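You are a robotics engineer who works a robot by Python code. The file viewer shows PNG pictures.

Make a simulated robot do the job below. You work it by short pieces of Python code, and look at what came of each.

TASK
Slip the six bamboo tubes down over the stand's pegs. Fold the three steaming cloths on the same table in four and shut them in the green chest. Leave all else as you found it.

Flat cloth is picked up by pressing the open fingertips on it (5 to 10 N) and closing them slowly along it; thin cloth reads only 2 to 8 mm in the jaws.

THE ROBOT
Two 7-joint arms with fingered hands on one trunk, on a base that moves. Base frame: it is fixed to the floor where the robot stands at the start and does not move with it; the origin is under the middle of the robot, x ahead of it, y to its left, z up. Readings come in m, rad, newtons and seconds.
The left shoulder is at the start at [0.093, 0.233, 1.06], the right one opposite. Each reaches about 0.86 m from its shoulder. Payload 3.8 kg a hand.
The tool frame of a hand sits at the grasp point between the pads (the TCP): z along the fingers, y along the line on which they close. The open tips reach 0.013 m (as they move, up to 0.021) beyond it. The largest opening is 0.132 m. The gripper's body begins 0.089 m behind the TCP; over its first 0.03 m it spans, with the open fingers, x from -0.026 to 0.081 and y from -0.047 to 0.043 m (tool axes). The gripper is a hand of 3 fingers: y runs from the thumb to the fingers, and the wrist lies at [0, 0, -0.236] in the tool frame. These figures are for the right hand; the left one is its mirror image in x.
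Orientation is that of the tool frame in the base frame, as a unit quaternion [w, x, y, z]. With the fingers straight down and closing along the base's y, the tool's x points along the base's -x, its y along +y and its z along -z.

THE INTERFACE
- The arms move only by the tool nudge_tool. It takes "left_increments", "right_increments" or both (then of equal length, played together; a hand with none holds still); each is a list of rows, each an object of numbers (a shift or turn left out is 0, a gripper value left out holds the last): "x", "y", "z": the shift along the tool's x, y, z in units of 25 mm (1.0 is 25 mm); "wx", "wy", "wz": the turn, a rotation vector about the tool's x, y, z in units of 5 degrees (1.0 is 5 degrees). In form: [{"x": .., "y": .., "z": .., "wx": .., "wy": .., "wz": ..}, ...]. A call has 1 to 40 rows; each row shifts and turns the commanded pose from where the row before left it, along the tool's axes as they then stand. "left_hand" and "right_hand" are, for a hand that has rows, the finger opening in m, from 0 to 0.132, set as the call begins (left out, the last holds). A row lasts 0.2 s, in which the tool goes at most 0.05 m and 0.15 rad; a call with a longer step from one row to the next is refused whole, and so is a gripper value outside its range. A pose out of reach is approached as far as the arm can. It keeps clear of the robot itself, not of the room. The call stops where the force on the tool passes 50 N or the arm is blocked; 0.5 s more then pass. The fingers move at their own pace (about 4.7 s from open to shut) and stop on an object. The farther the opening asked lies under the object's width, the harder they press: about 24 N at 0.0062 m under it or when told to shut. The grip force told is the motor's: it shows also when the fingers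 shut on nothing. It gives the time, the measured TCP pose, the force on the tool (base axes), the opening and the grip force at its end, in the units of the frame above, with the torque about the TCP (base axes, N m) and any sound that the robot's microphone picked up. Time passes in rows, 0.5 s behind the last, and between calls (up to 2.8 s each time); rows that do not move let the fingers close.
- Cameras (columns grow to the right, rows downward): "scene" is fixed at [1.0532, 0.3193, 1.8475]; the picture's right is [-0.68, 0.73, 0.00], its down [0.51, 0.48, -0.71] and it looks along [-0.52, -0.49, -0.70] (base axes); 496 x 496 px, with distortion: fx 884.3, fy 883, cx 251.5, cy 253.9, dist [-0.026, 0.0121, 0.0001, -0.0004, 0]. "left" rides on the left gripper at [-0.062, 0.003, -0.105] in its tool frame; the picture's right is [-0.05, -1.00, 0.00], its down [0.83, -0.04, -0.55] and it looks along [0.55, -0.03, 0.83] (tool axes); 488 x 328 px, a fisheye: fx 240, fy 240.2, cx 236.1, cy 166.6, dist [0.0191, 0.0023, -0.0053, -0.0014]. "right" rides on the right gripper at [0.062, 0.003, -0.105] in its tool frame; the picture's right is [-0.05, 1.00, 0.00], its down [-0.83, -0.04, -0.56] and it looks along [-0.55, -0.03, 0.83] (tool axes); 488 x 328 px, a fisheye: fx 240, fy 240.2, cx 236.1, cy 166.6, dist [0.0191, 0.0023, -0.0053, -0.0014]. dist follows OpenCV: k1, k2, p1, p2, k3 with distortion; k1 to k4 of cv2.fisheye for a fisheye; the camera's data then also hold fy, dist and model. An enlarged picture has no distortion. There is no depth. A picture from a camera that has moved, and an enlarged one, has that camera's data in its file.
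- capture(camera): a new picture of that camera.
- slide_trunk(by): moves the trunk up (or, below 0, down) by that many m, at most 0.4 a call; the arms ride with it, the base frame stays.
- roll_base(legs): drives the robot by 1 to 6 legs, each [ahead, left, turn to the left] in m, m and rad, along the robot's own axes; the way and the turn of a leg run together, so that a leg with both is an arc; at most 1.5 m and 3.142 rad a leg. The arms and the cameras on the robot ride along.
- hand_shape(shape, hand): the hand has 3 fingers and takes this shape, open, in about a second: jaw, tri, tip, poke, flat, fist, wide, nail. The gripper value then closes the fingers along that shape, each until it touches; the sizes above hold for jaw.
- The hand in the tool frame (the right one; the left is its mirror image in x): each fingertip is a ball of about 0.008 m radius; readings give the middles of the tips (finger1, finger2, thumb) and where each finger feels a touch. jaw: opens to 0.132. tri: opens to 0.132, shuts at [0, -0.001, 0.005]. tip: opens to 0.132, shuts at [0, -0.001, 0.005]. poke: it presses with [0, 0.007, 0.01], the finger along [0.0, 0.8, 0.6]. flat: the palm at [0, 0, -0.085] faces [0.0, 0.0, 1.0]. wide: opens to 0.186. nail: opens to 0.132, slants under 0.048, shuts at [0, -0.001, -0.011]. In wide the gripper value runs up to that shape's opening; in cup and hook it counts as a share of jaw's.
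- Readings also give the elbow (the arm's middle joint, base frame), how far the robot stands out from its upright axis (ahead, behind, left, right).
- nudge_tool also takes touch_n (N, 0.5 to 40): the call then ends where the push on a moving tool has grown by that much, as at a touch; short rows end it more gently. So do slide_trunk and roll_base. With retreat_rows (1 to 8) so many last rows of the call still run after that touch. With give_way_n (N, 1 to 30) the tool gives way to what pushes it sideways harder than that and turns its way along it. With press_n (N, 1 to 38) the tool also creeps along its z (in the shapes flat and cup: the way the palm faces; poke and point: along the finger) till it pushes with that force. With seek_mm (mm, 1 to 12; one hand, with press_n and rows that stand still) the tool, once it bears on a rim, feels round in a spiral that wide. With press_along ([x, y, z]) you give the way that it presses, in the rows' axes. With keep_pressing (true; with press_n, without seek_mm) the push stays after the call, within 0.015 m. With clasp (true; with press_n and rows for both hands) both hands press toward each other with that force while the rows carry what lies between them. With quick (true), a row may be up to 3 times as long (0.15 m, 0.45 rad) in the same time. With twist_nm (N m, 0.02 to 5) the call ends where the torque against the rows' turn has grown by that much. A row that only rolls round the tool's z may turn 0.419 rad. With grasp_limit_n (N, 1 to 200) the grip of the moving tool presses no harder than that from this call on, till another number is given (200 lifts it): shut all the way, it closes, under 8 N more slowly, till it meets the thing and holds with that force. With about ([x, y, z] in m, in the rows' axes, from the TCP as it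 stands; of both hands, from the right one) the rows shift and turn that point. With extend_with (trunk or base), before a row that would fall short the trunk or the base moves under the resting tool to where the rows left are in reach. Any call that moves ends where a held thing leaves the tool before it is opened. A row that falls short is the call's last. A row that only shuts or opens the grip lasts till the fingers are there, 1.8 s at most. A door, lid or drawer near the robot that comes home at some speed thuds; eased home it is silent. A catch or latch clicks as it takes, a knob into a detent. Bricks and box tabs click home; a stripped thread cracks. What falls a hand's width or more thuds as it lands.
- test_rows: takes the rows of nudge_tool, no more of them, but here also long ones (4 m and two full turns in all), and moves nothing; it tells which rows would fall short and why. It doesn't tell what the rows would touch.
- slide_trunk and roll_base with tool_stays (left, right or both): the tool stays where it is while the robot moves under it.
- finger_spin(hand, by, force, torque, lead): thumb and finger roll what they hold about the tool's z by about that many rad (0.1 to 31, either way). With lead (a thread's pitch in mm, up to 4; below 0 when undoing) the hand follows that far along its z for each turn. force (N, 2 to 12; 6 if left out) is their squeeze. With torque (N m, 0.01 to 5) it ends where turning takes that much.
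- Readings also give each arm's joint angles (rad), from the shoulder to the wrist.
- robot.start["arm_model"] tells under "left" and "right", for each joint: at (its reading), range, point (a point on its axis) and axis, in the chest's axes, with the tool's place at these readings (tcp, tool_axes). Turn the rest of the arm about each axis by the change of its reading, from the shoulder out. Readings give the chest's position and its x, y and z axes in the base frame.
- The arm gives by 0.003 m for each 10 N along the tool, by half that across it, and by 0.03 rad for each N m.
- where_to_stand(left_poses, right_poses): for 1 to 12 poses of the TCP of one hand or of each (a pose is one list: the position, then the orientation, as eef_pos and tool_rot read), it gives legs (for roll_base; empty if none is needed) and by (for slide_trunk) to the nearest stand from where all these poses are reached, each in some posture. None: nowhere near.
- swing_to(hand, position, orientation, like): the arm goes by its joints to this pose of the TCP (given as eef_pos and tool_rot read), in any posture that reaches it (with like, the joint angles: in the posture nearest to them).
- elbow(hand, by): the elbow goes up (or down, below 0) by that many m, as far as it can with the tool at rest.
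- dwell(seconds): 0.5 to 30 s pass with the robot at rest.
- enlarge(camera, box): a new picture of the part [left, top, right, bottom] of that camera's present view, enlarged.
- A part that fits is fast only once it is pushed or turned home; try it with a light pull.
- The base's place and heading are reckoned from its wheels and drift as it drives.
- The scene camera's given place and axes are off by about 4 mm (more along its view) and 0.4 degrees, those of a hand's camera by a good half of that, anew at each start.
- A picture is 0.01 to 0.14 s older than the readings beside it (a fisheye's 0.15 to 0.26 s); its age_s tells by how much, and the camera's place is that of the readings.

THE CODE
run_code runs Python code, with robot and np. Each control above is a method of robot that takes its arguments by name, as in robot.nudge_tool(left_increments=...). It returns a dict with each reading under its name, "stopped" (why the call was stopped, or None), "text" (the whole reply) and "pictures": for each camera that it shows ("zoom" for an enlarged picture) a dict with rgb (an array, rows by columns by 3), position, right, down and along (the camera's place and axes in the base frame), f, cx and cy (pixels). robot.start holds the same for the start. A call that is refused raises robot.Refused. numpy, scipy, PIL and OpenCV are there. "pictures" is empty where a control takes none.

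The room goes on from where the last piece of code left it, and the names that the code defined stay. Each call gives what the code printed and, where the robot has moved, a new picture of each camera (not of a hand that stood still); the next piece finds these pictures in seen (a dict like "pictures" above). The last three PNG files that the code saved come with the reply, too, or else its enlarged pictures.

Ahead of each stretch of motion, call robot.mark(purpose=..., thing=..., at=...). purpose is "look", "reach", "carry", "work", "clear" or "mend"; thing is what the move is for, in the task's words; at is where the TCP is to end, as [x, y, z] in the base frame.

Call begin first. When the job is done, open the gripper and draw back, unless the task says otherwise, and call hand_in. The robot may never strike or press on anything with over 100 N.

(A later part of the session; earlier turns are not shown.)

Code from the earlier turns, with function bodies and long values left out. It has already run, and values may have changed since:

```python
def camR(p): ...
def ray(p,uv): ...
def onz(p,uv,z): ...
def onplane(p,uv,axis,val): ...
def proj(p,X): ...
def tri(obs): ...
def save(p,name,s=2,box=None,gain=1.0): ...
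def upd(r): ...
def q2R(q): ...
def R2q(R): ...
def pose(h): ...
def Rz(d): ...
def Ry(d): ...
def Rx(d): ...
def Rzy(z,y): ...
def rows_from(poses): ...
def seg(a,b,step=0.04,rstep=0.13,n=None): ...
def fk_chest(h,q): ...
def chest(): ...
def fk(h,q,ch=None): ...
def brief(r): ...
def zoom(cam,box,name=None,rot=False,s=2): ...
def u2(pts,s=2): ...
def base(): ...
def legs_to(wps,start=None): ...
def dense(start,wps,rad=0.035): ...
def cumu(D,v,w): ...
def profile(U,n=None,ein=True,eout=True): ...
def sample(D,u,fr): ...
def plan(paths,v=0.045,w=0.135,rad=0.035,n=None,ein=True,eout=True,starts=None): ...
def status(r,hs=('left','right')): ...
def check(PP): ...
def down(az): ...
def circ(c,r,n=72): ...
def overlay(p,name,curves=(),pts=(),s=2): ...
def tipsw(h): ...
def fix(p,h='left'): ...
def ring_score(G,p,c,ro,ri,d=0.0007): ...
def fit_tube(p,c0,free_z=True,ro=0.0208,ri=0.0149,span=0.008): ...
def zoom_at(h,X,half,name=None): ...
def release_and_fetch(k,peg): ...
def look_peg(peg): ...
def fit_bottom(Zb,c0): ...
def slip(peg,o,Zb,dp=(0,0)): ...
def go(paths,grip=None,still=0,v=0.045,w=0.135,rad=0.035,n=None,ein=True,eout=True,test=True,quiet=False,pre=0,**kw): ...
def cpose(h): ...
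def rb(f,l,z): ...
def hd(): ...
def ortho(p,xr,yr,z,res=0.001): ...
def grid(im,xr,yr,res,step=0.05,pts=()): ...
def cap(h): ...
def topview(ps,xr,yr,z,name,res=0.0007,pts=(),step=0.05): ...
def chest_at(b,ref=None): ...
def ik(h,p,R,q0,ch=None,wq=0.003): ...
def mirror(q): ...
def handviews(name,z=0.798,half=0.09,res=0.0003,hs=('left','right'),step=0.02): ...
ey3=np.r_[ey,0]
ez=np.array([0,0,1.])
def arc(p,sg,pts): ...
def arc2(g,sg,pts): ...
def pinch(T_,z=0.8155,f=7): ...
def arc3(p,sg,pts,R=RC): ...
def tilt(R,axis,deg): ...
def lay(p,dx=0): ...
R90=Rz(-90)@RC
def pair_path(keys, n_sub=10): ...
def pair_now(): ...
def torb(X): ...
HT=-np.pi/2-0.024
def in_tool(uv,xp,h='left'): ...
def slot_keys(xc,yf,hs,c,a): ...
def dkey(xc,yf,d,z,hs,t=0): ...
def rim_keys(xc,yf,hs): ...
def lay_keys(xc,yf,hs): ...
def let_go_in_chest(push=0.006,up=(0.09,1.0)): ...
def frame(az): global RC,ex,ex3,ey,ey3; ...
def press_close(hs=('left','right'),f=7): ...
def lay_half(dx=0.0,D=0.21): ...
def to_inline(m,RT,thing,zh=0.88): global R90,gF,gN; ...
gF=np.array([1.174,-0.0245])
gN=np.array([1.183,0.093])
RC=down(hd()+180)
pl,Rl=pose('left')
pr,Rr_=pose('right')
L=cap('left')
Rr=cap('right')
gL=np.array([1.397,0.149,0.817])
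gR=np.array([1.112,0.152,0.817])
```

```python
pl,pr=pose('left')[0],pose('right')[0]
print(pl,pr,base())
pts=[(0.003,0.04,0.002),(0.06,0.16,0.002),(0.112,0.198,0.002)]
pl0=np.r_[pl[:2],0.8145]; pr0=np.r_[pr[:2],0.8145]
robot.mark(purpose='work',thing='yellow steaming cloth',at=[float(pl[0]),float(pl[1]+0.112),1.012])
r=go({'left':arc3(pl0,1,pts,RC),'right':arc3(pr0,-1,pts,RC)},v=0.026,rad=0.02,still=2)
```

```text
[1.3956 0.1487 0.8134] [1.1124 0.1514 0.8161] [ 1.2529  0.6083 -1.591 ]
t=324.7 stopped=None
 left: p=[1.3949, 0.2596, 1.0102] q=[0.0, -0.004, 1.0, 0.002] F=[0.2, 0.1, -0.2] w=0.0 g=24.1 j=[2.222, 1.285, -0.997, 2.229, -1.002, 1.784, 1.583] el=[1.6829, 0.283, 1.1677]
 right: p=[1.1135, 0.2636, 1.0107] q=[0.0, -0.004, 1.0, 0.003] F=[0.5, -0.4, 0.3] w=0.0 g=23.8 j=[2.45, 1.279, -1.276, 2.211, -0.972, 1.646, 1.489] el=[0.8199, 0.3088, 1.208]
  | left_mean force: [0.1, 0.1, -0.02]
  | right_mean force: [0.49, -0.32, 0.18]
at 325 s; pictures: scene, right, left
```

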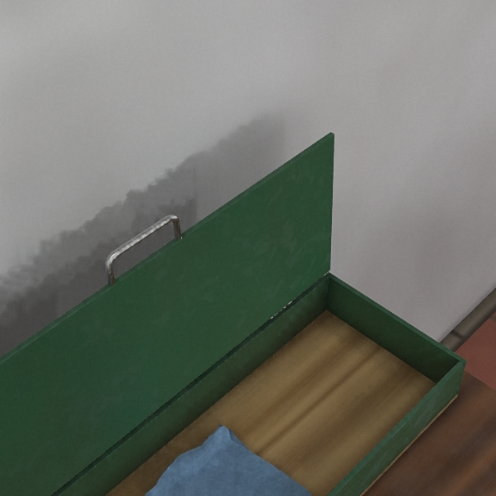

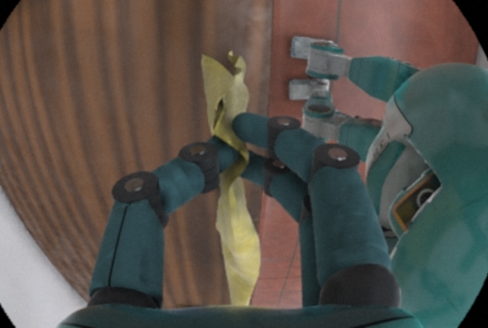

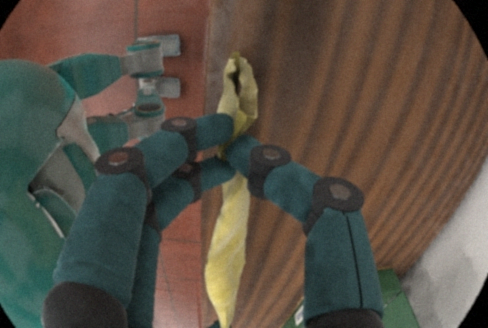

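```python
z1=zoom('left',(185,40,295,150),'z1.png')
z2=zoom('right',(170,40,280,150),'z2.png')
```

```text
at 326 s; pictures: z1.png, z2.png
```

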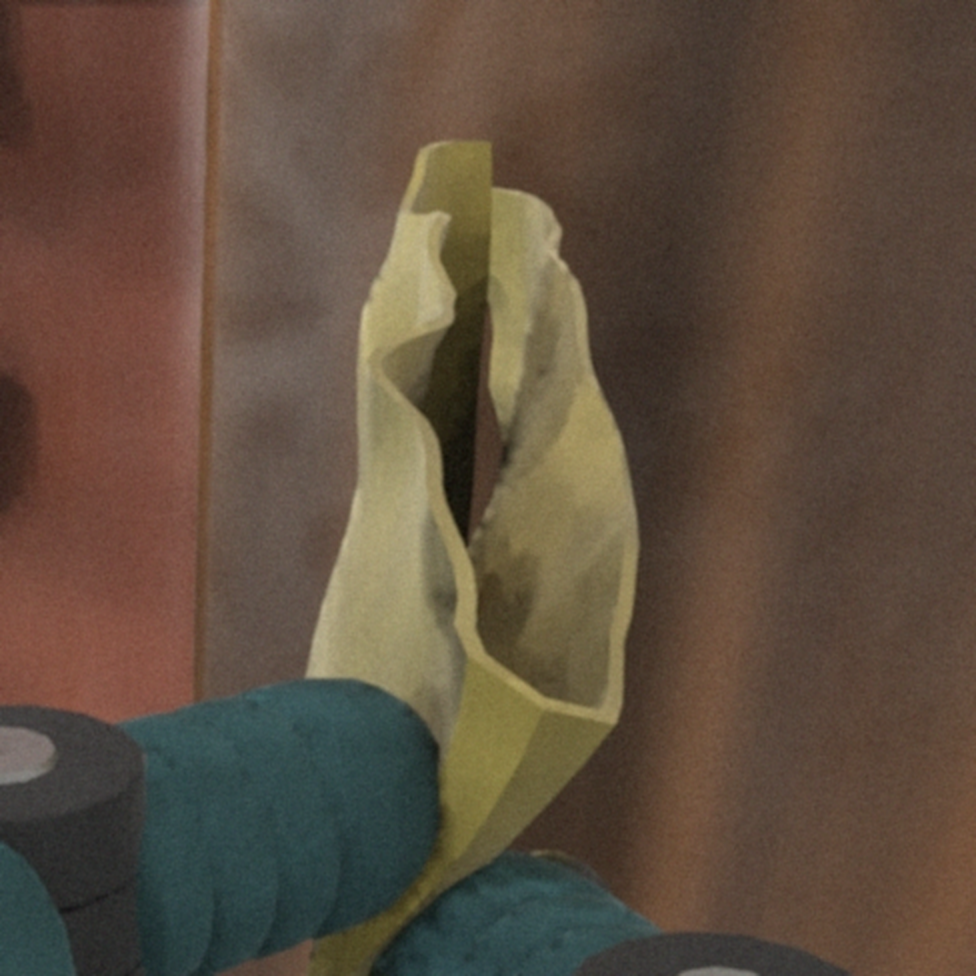

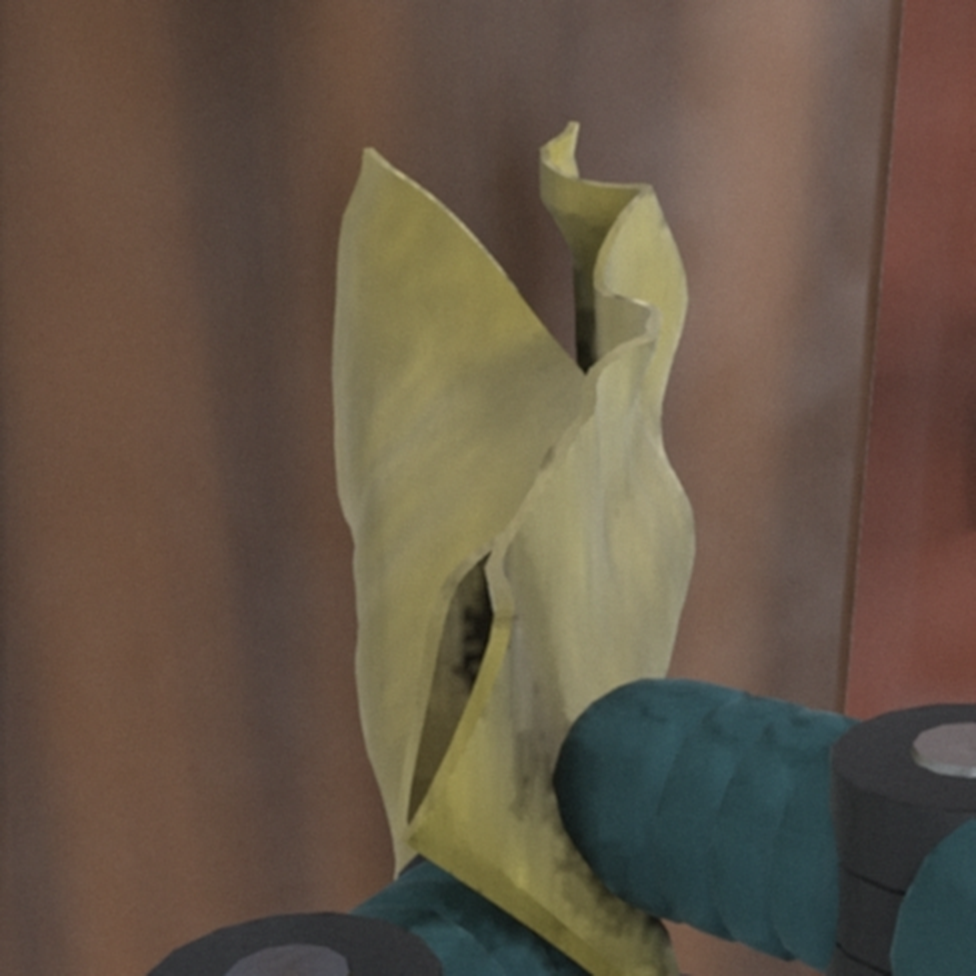

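```python
pl,pr=pose('left')[0],pose('right')[0]
robot.mark(purpose='work',thing='yellow steaming cloth',at=[float(pl[0]),float(pl[1]-0.21),0.825])
m,RT=lay_half(0.0)
print(m)
r=to_inline(m,RT,'yellow steaming cloth')
L=cap('left'); Rr=cap('right')
topview([L,Rr],(1.0,1.52),(-0.08,0.34),0.805,'t1.png',res=0.0007,pts=[gF,gN])
print(gF,gN)
```

```text
t=329.3 stopped=None
 left: p=[1.3945, 0.0508, 0.8249] q=[-0.002, -0.003, 0.985, 0.175] F=[0.4, 0.0, -0.3] w=0.0 g=24.2 j=[1.92, 0.833, -1.271, 1.154, -1.325, 1.803, 0.796] el=[1.5799, 0.2051, 1.0521]
 right: p=[1.1148, 0.0534, 0.8256] q=[0.0, -0.003, 0.985, 0.172] F=[0.5, 0.0, 0.5] w=0.0 g=24.2 j=[2.051, 0.778, -1.499, 1.112, -1.18, 1.702, 0.745] el=[0.9338, 0.2089, 1.0799]
[1.2547 0.0521]
t=334.3 stopped=None
 left: p=[1.2537, 0.0577, 0.8795] q=[0.0, 0.705, 0.709, 0.001] F=[0.3, 0.1, 0.1] w=0.045 g=0.1 j=[2.093, 0.679, -1.262, 1.391, -1.489, 1.653, -0.368] el=[1.518, 0.1928, 1.0899]
 right: p=[1.2551, 0.1741, 0.8792] q=[-0.001, 0.706, 0.708, -0.003] F=[0.6, -0.3, 0.4] w=0.0456 g=0.0 j=[2.536, 0.733, -1.798, 1.827, -1.129, 1.194, 3.007] el=[0.9812, 0.2381, 1.215]
[1.2546 0.0581] [1.2538 0.1741]
at 334 s; pictures: scene, right, left, t1.png
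```

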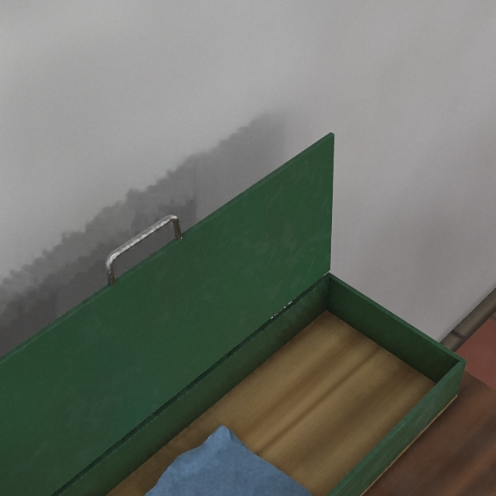

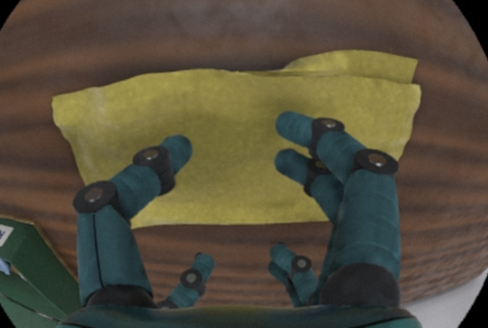

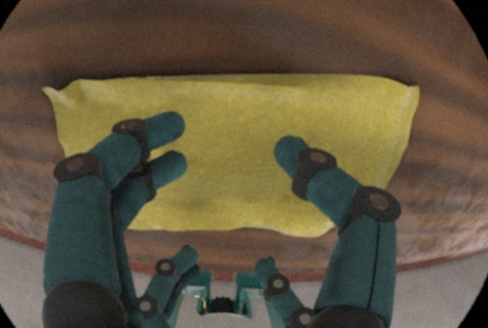

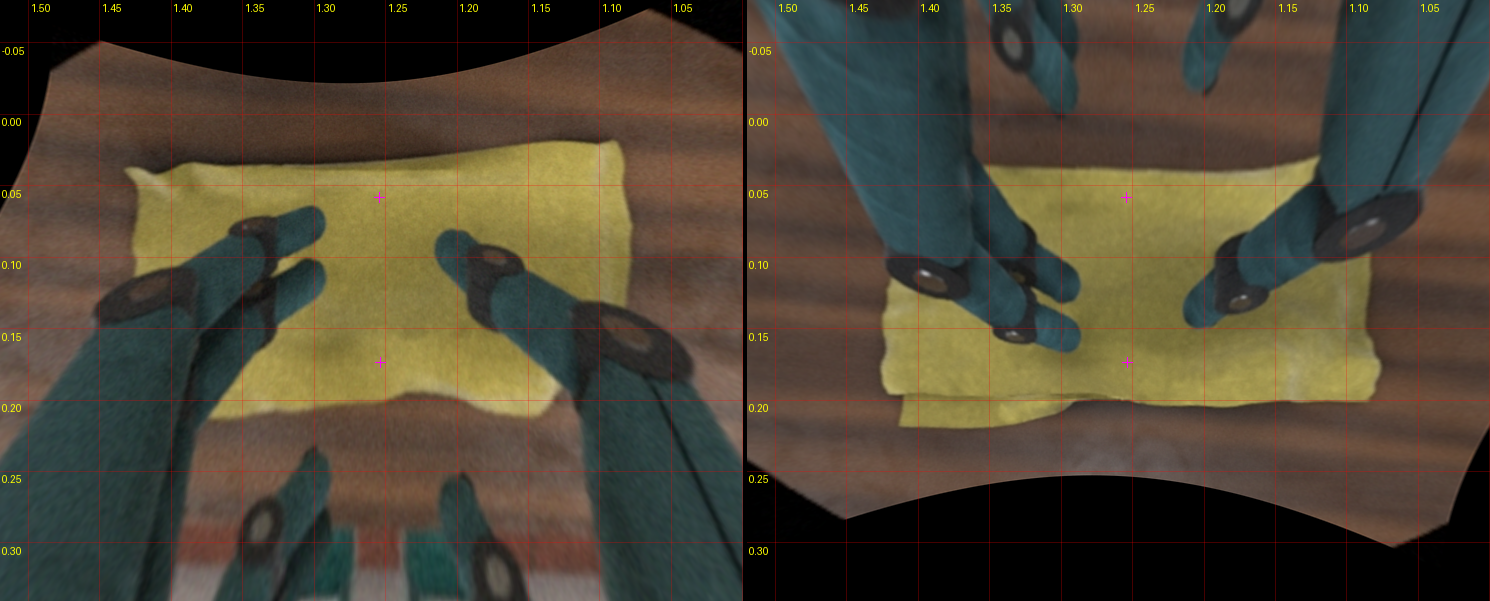

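```python
z1=zoom('right',(40,40,240,160),'z1.png')
z2=zoom('right',(230,30,430,150),'z2.png')
z3=zoom('left',(120,170,360,270),'z3.png')
```

```text
at 334 s; pictures: z1.png, z2.png, z3.png
```

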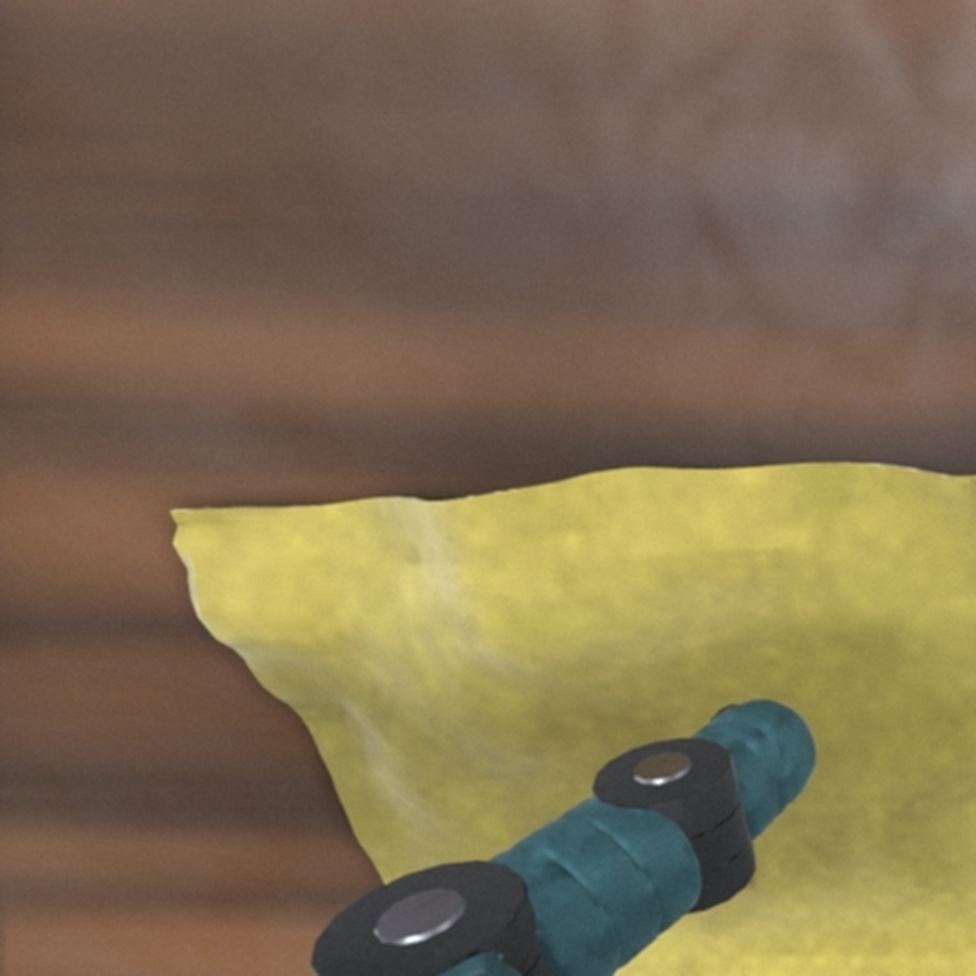

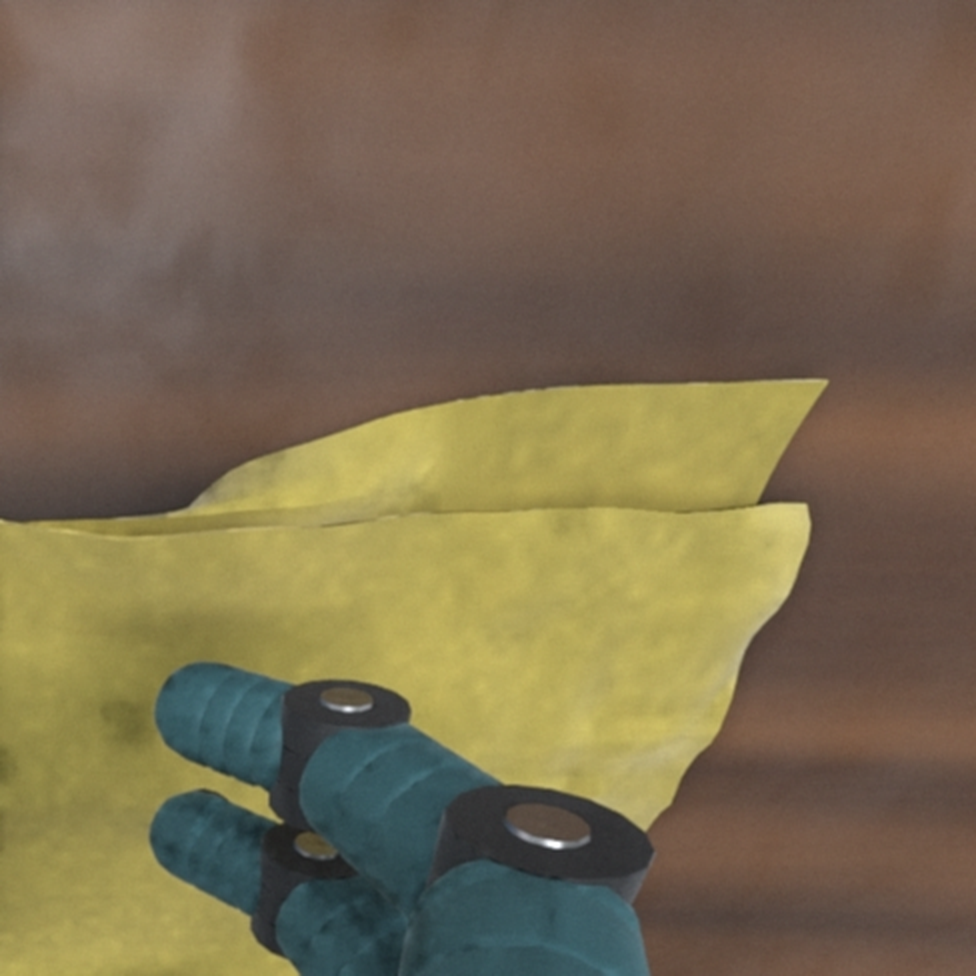

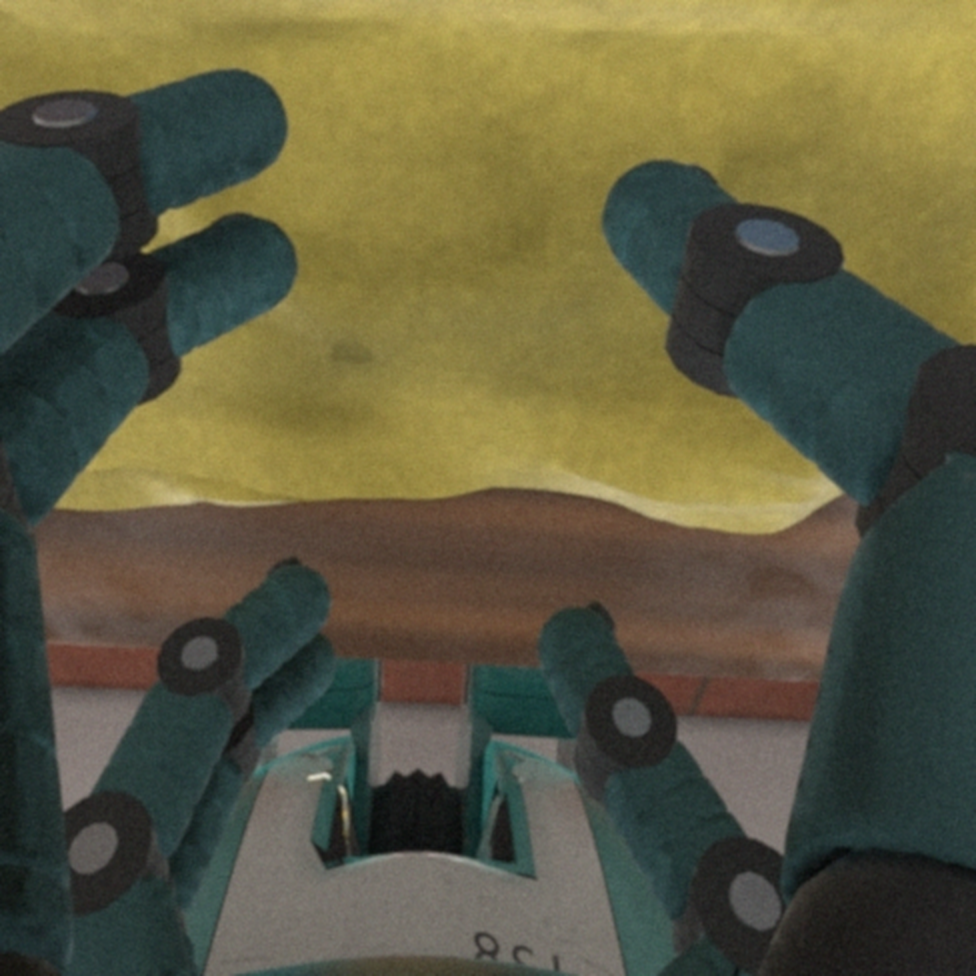

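```python
gF=np.array([1.254,0.060]); gN=np.array([1.2525,0.171])
robot.mark(purpose='reach',thing='yellow steaming cloth',at=[*map(float,gF),0.818])
r=go({'left':[(np.r_[gF,0.818],R90)],'right':[(np.r_[gN,0.819],R90)]},v=0.025)
robot.mark(purpose='work',thing='yellow steaming cloth',at=[*map(float,gF),0.885])
r=press_close(f=8)
pl,pr=pose('left')[0],pose('right')[0]
r=go({'left':[(pl+0.07*ez+0.0015*ey3,R90)],'right':[(np.r_[pr[:2],pl[2]]+0.07*ez-0.0015*ey3,R90)]},v=0.025,still=1)
```

```text
t=335.7 stopped=None
 left: p=[1.2549, 0.0604, 0.8182] q=[0.001, 0.704, 0.71, 0.002] F=[0.0, 0.3, 0.3] w=0.045 g=0.0 j=[2.0, 0.667, -1.307, 1.422, -1.562, 1.56, -0.351] el=[1.522, 0.192, 1.0581]
 right: p=[1.2519, 0.1714, 0.8202] q=[-0.001, 0.703, 0.711, 0.002] F=[0.4, 0.0, 0.3] w=0.0456 g=0.1 j=[2.501, 0.675, -1.93, 1.836, -1.178, 1.033, 3.007] el=[0.9949, 0.2291, 1.1989]
pressed [([1.2546, 0.0606, 0.8136], [0.3, 0.8, 3.7]), ([1.2523, 0.1716, 0.8152], [0.5, -0.3, 4.9])]
t=339.7 stopped=None
 left: p=[1.2541, 0.0609, 0.8142] q=[0.002, 0.704, 0.71, -0.003] F=[1.4, 3.2, 7.7] w=0.0001 g=23.9 j=[1.993, 0.667, -1.309, 1.431, -1.573, 1.55, -0.344] el=[1.5231, 0.192, 1.0559]
 right: p=[1.2537, 0.1711, 0.8155] q=[0.004, 0.703, 0.711, 0.002] F=[1.7, -2.1, 7.1] w=0.0012 g=24.0 j=[2.506, 0.667, -1.953, 1.836, -1.176, 1.004, 3.005] el=[0.998, 0.229, 1.2]
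t=341.1 stopped=None
 left: p=[1.255, 0.062, 0.8805] q=[0.001, 0.704, 0.71, 0.001] F=[0.3, 0.5, 0.0] w=0.0 g=23.8 j=[2.089, 0.686, -1.255, 1.414, -1.491, 1.658, -0.351] el=[1.5211, 0.1939, 1.0899]
 right: p=[1.2524, 0.1702, 0.8814] q=[-0.003, 0.705, 0.71, 0.002] F=[0.4, -0.4, 0.1] w=0.0011 g=24.1 j=[2.594, 0.724, -1.878, 1.81, -1.058, 1.145, 2.944] el=[0.9859, 0.246, 1.2289]
at 341 s; pictures: scene, right, left
```

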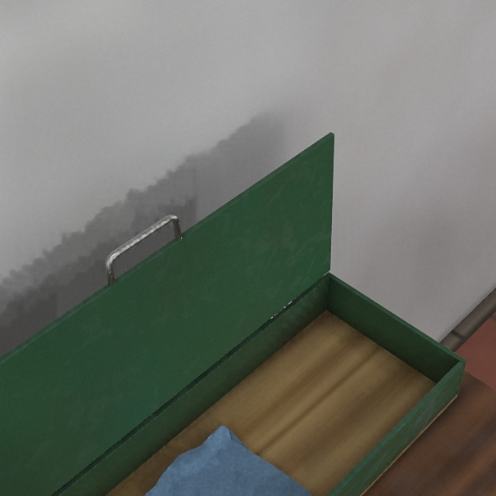

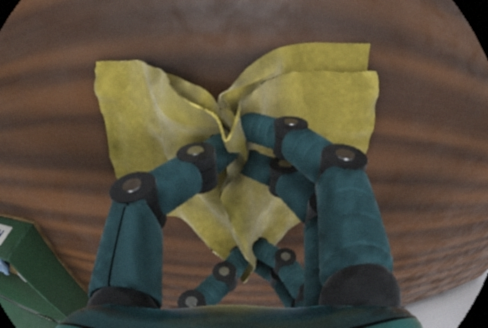

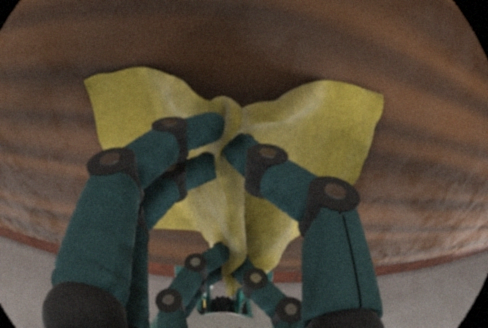

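```python
z1=zoom('right',(150,30,310,190),'z1.png')
```

```text
at 341 s; pictures: z1.png
```

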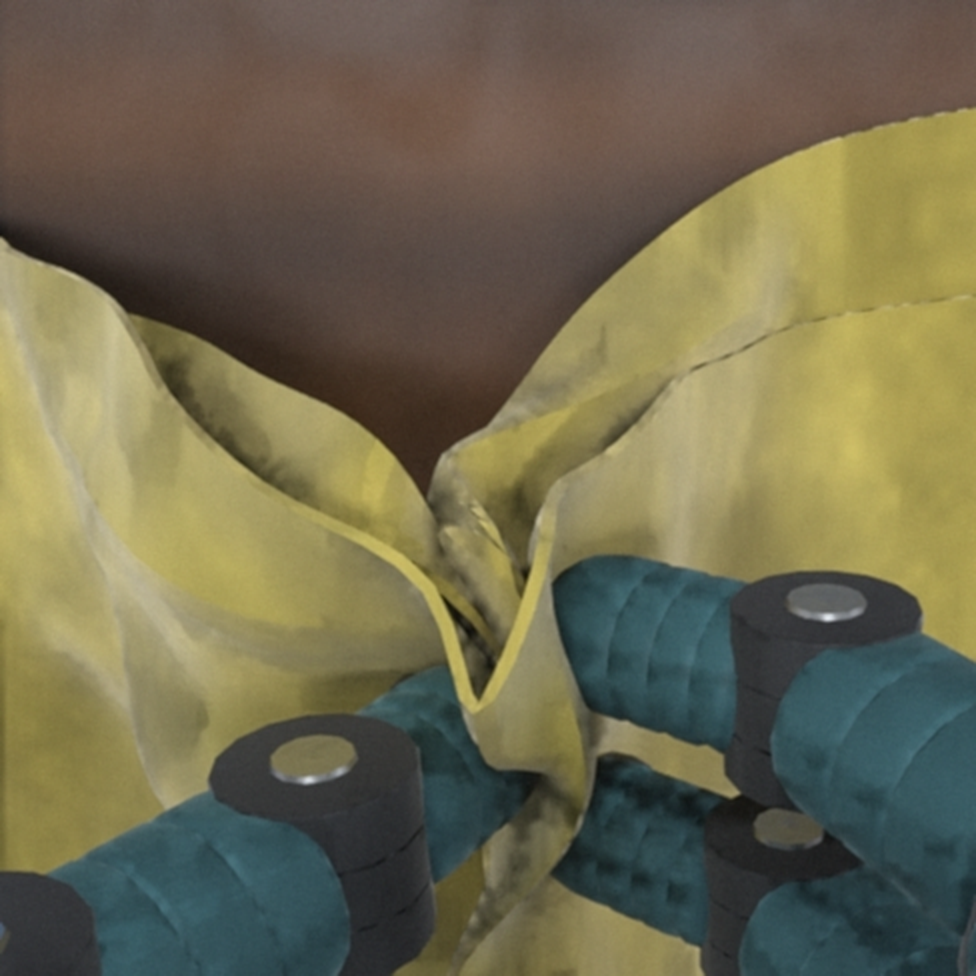

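```python
c,a,hs=pair_now(); print(c,a,hs,hd())
tgt=rb(0.53,0,1.078)
robot.mark(purpose='work',thing='yellow steaming cloth',at=[*map(float,tgt)])
r=go(pair_path([(c,a,hs,0),(np.r_[c[:2],0.985],a,hs,0),(tgt,hd()+90,hs-0.004,0)]),v=0.03,still=2)
z1=zoom('right',(160,20,320,180),'z1.png')
z2=zoom('left',(160,20,320,180),'z2.png')
```

```text
[1.2537 0.1161 0.8809] -88.62347168137505 0.054117487931351724 -91.15758520531398
t=345.2 stopped=None
 left: p=[1.2911, 0.0761, 1.0778] q=[0.001, 0.014, 1.0, 0.0] F=[-1.5, -0.1, -0.2] w=0.0 g=23.5 j=[2.529, 0.799, -1.41, 1.239, -1.122, 1.833, 1.037] el=[1.5269, 0.2368, 1.225]
 right: p=[1.1928, 0.0799, 1.078] q=[-0.004, 0.011, 1.0, -0.002] F=[2.2, -0.1, 0.3] w=0.0011 g=24.0 j=[2.592, 0.803, -1.524, 1.248, -1.054, 1.778, 1.03] el=[0.964, 0.2549, 1.24]
  | left_mean force: [-1.49, -0.15, -0.18]
  | right_mean force: [2.08, -0.17, 0.34]
at 346 s; pictures: scene, right, left, z1.png, z2.png
```

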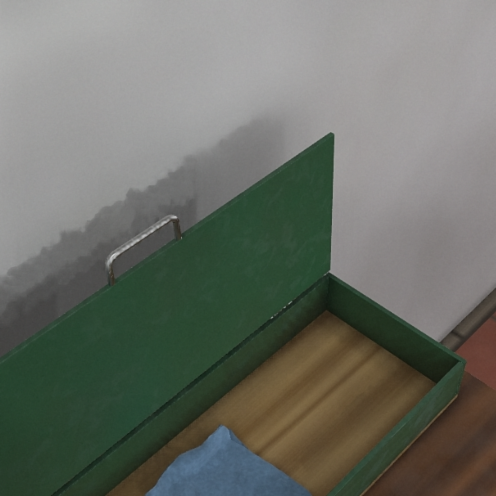

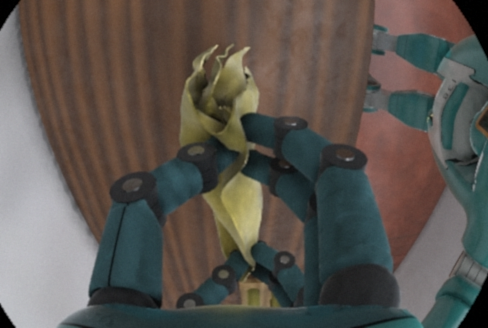

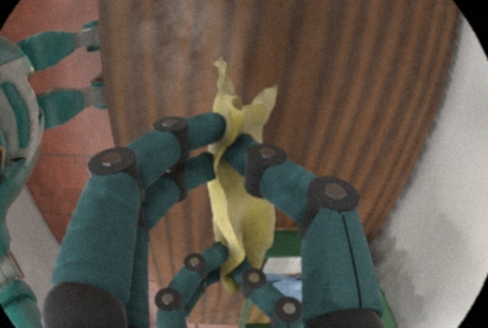

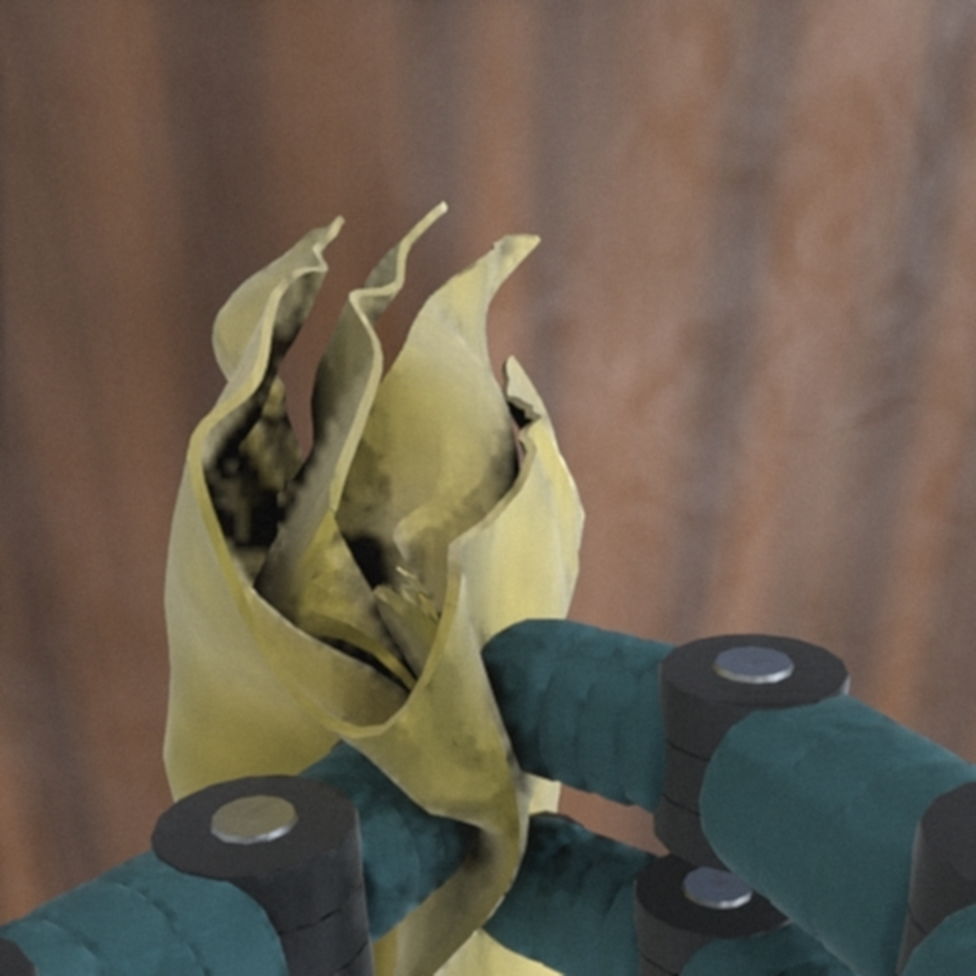

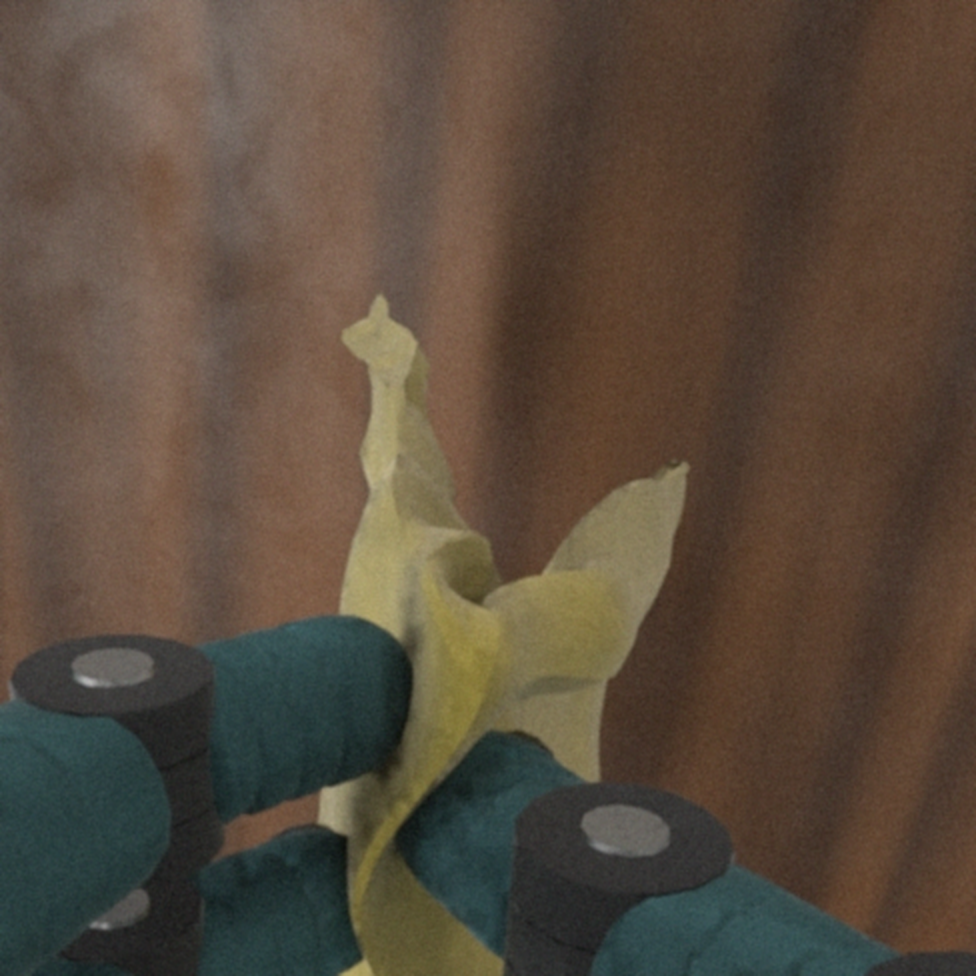

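```python
legs=legs_to([(0.52,0.515,HT)]); print(legs)
robot.mark(purpose='carry',thing='yellow steaming cloth',at=[0.51,-0.015,1.078])
r=upd(robot.roll_base(legs=legs)); status(r,['left','right']); print(base())
L=cap('left'); Rr=cap('right')
topview([L,Rr],(0.2,0.8),(-0.28,0.1),0.881,'t1.png',res=0.0008)
topview([L,Rr],(0.2,0.8),(-0.28,0.1),0.815,'t2.png',res=0.0008)
```

```text
[[0.1096, -0.7308, -0.0038]]
t=353.2 stopped=None
 left: p=[0.5367, -0.0215, 1.0773] q=[0.001, 0.021, 1.0, 0.0] F=[-1.8, -0.2, -0.3] w=0.0 g=23.8 j=[2.527, 0.801, -1.41, 1.241, -1.124, 1.833, 1.035] el=[0.774, 0.1369, 1.2253]
 right: p=[0.4379, -0.0168, 1.0773] q=[-0.003, 0.018, 1.0, -0.002] F=[2.4, -0.1, 0.4] w=0.0011 g=24.1 j=[2.592, 0.803, -1.524, 1.248, -1.054, 1.778, 1.031] el=[0.2119, 0.1619, 1.24]
[ 0.5016  0.5159 -1.599 ]
at 354 s; pictures: scene, right, left, t1.png, t2.png
```

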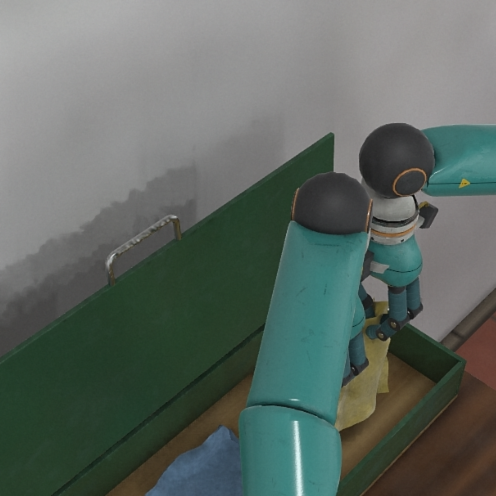

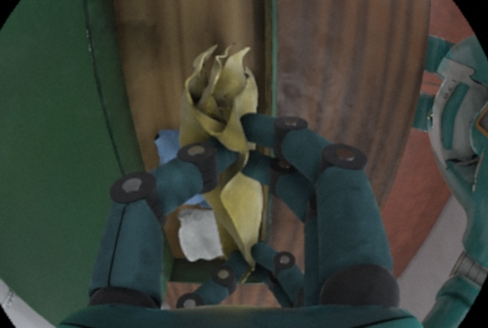

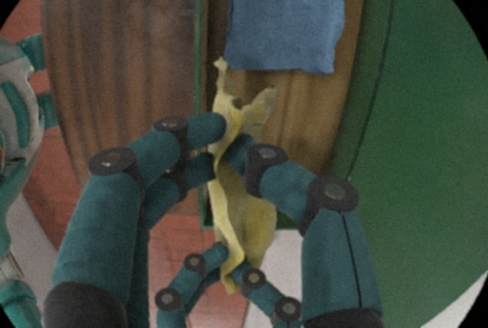

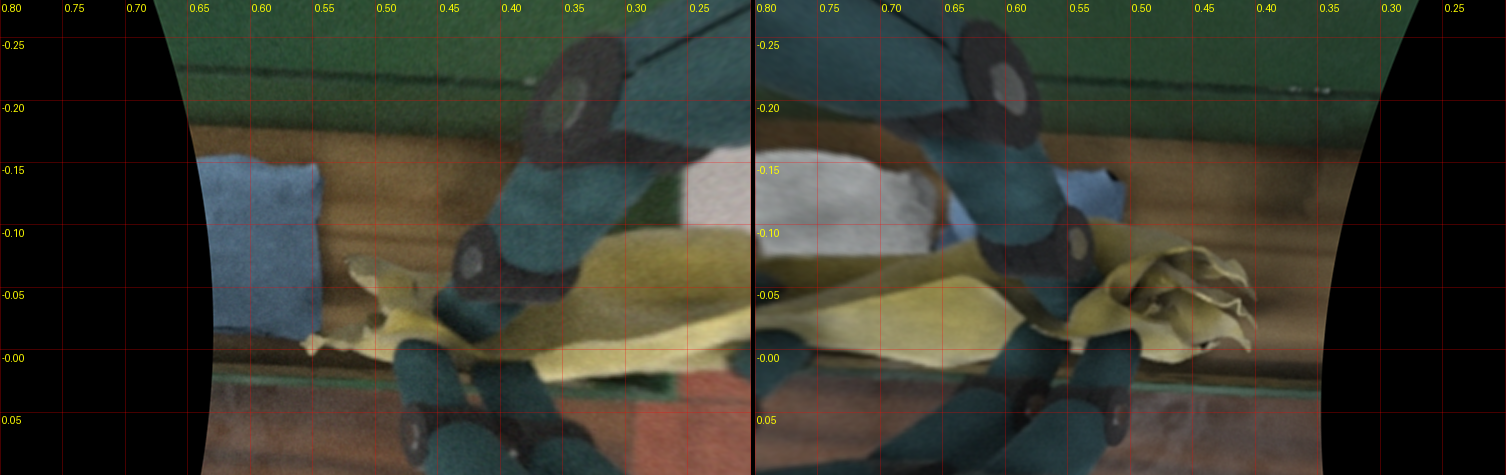

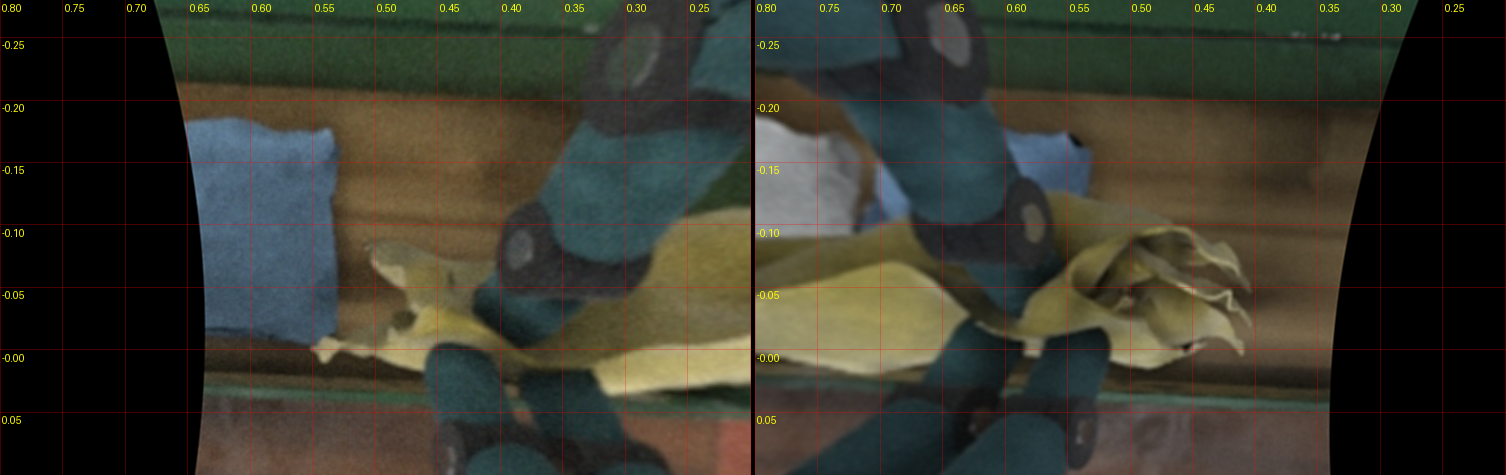

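```python
c,a,hs=pair_now(); print(c,a,hs)
XC,YF=0.42,0.027
hs=0.049
keys=[(c,a,hs,0),dkey(XC,YF,0.05,1.04,hs),dkey(XC,YF,0.04,0.998,hs),dkey(XC,YF,-0.032,0.982,hs)]
robot.mark(purpose='carry',thing='yellow steaming cloth',at=[*map(float,dkey(XC,YF,0.166,0.836,hs)[0])])
r=go(pair_path(keys),v=0.025,rad=0.02,still=1)
z1=zoom('right',(120,0,320,200),'z1.png')
z2=zoom('left',(160,0,360,200),'z2.png')
z3=zoom('scene',(300,280,496,496),'z3.png')
```

```text
[ 0.4873 -0.0192  1.0773] -2.723555726800284 0.049455864161896894
t=356.7 stopped=None
 left: p=[0.4702, 0.0579, 0.9822] q=[0.001, 0.017, 1.0, -0.001] F=[-0.2, -0.3, -0.1] w=0.0 g=23.6 j=[2.443, 0.744, -1.414, 1.627, -1.15, 1.6, 1.414] el=[0.761, 0.1219, 1.198]
 right: p=[0.3721, 0.0611, 0.9826] q=[-0.001, 0.015, 1.0, -0.001] F=[0.9, -0.2, 0.4] w=0.0011 g=24.4 j=[2.482, 1.15, -1.543, 1.887, -1.103, 1.559, 1.239] el=[0.1032, 0.191, 1.209]
at 357 s; pictures: scene, right, left, z1.png, z2.png, z3.png
```

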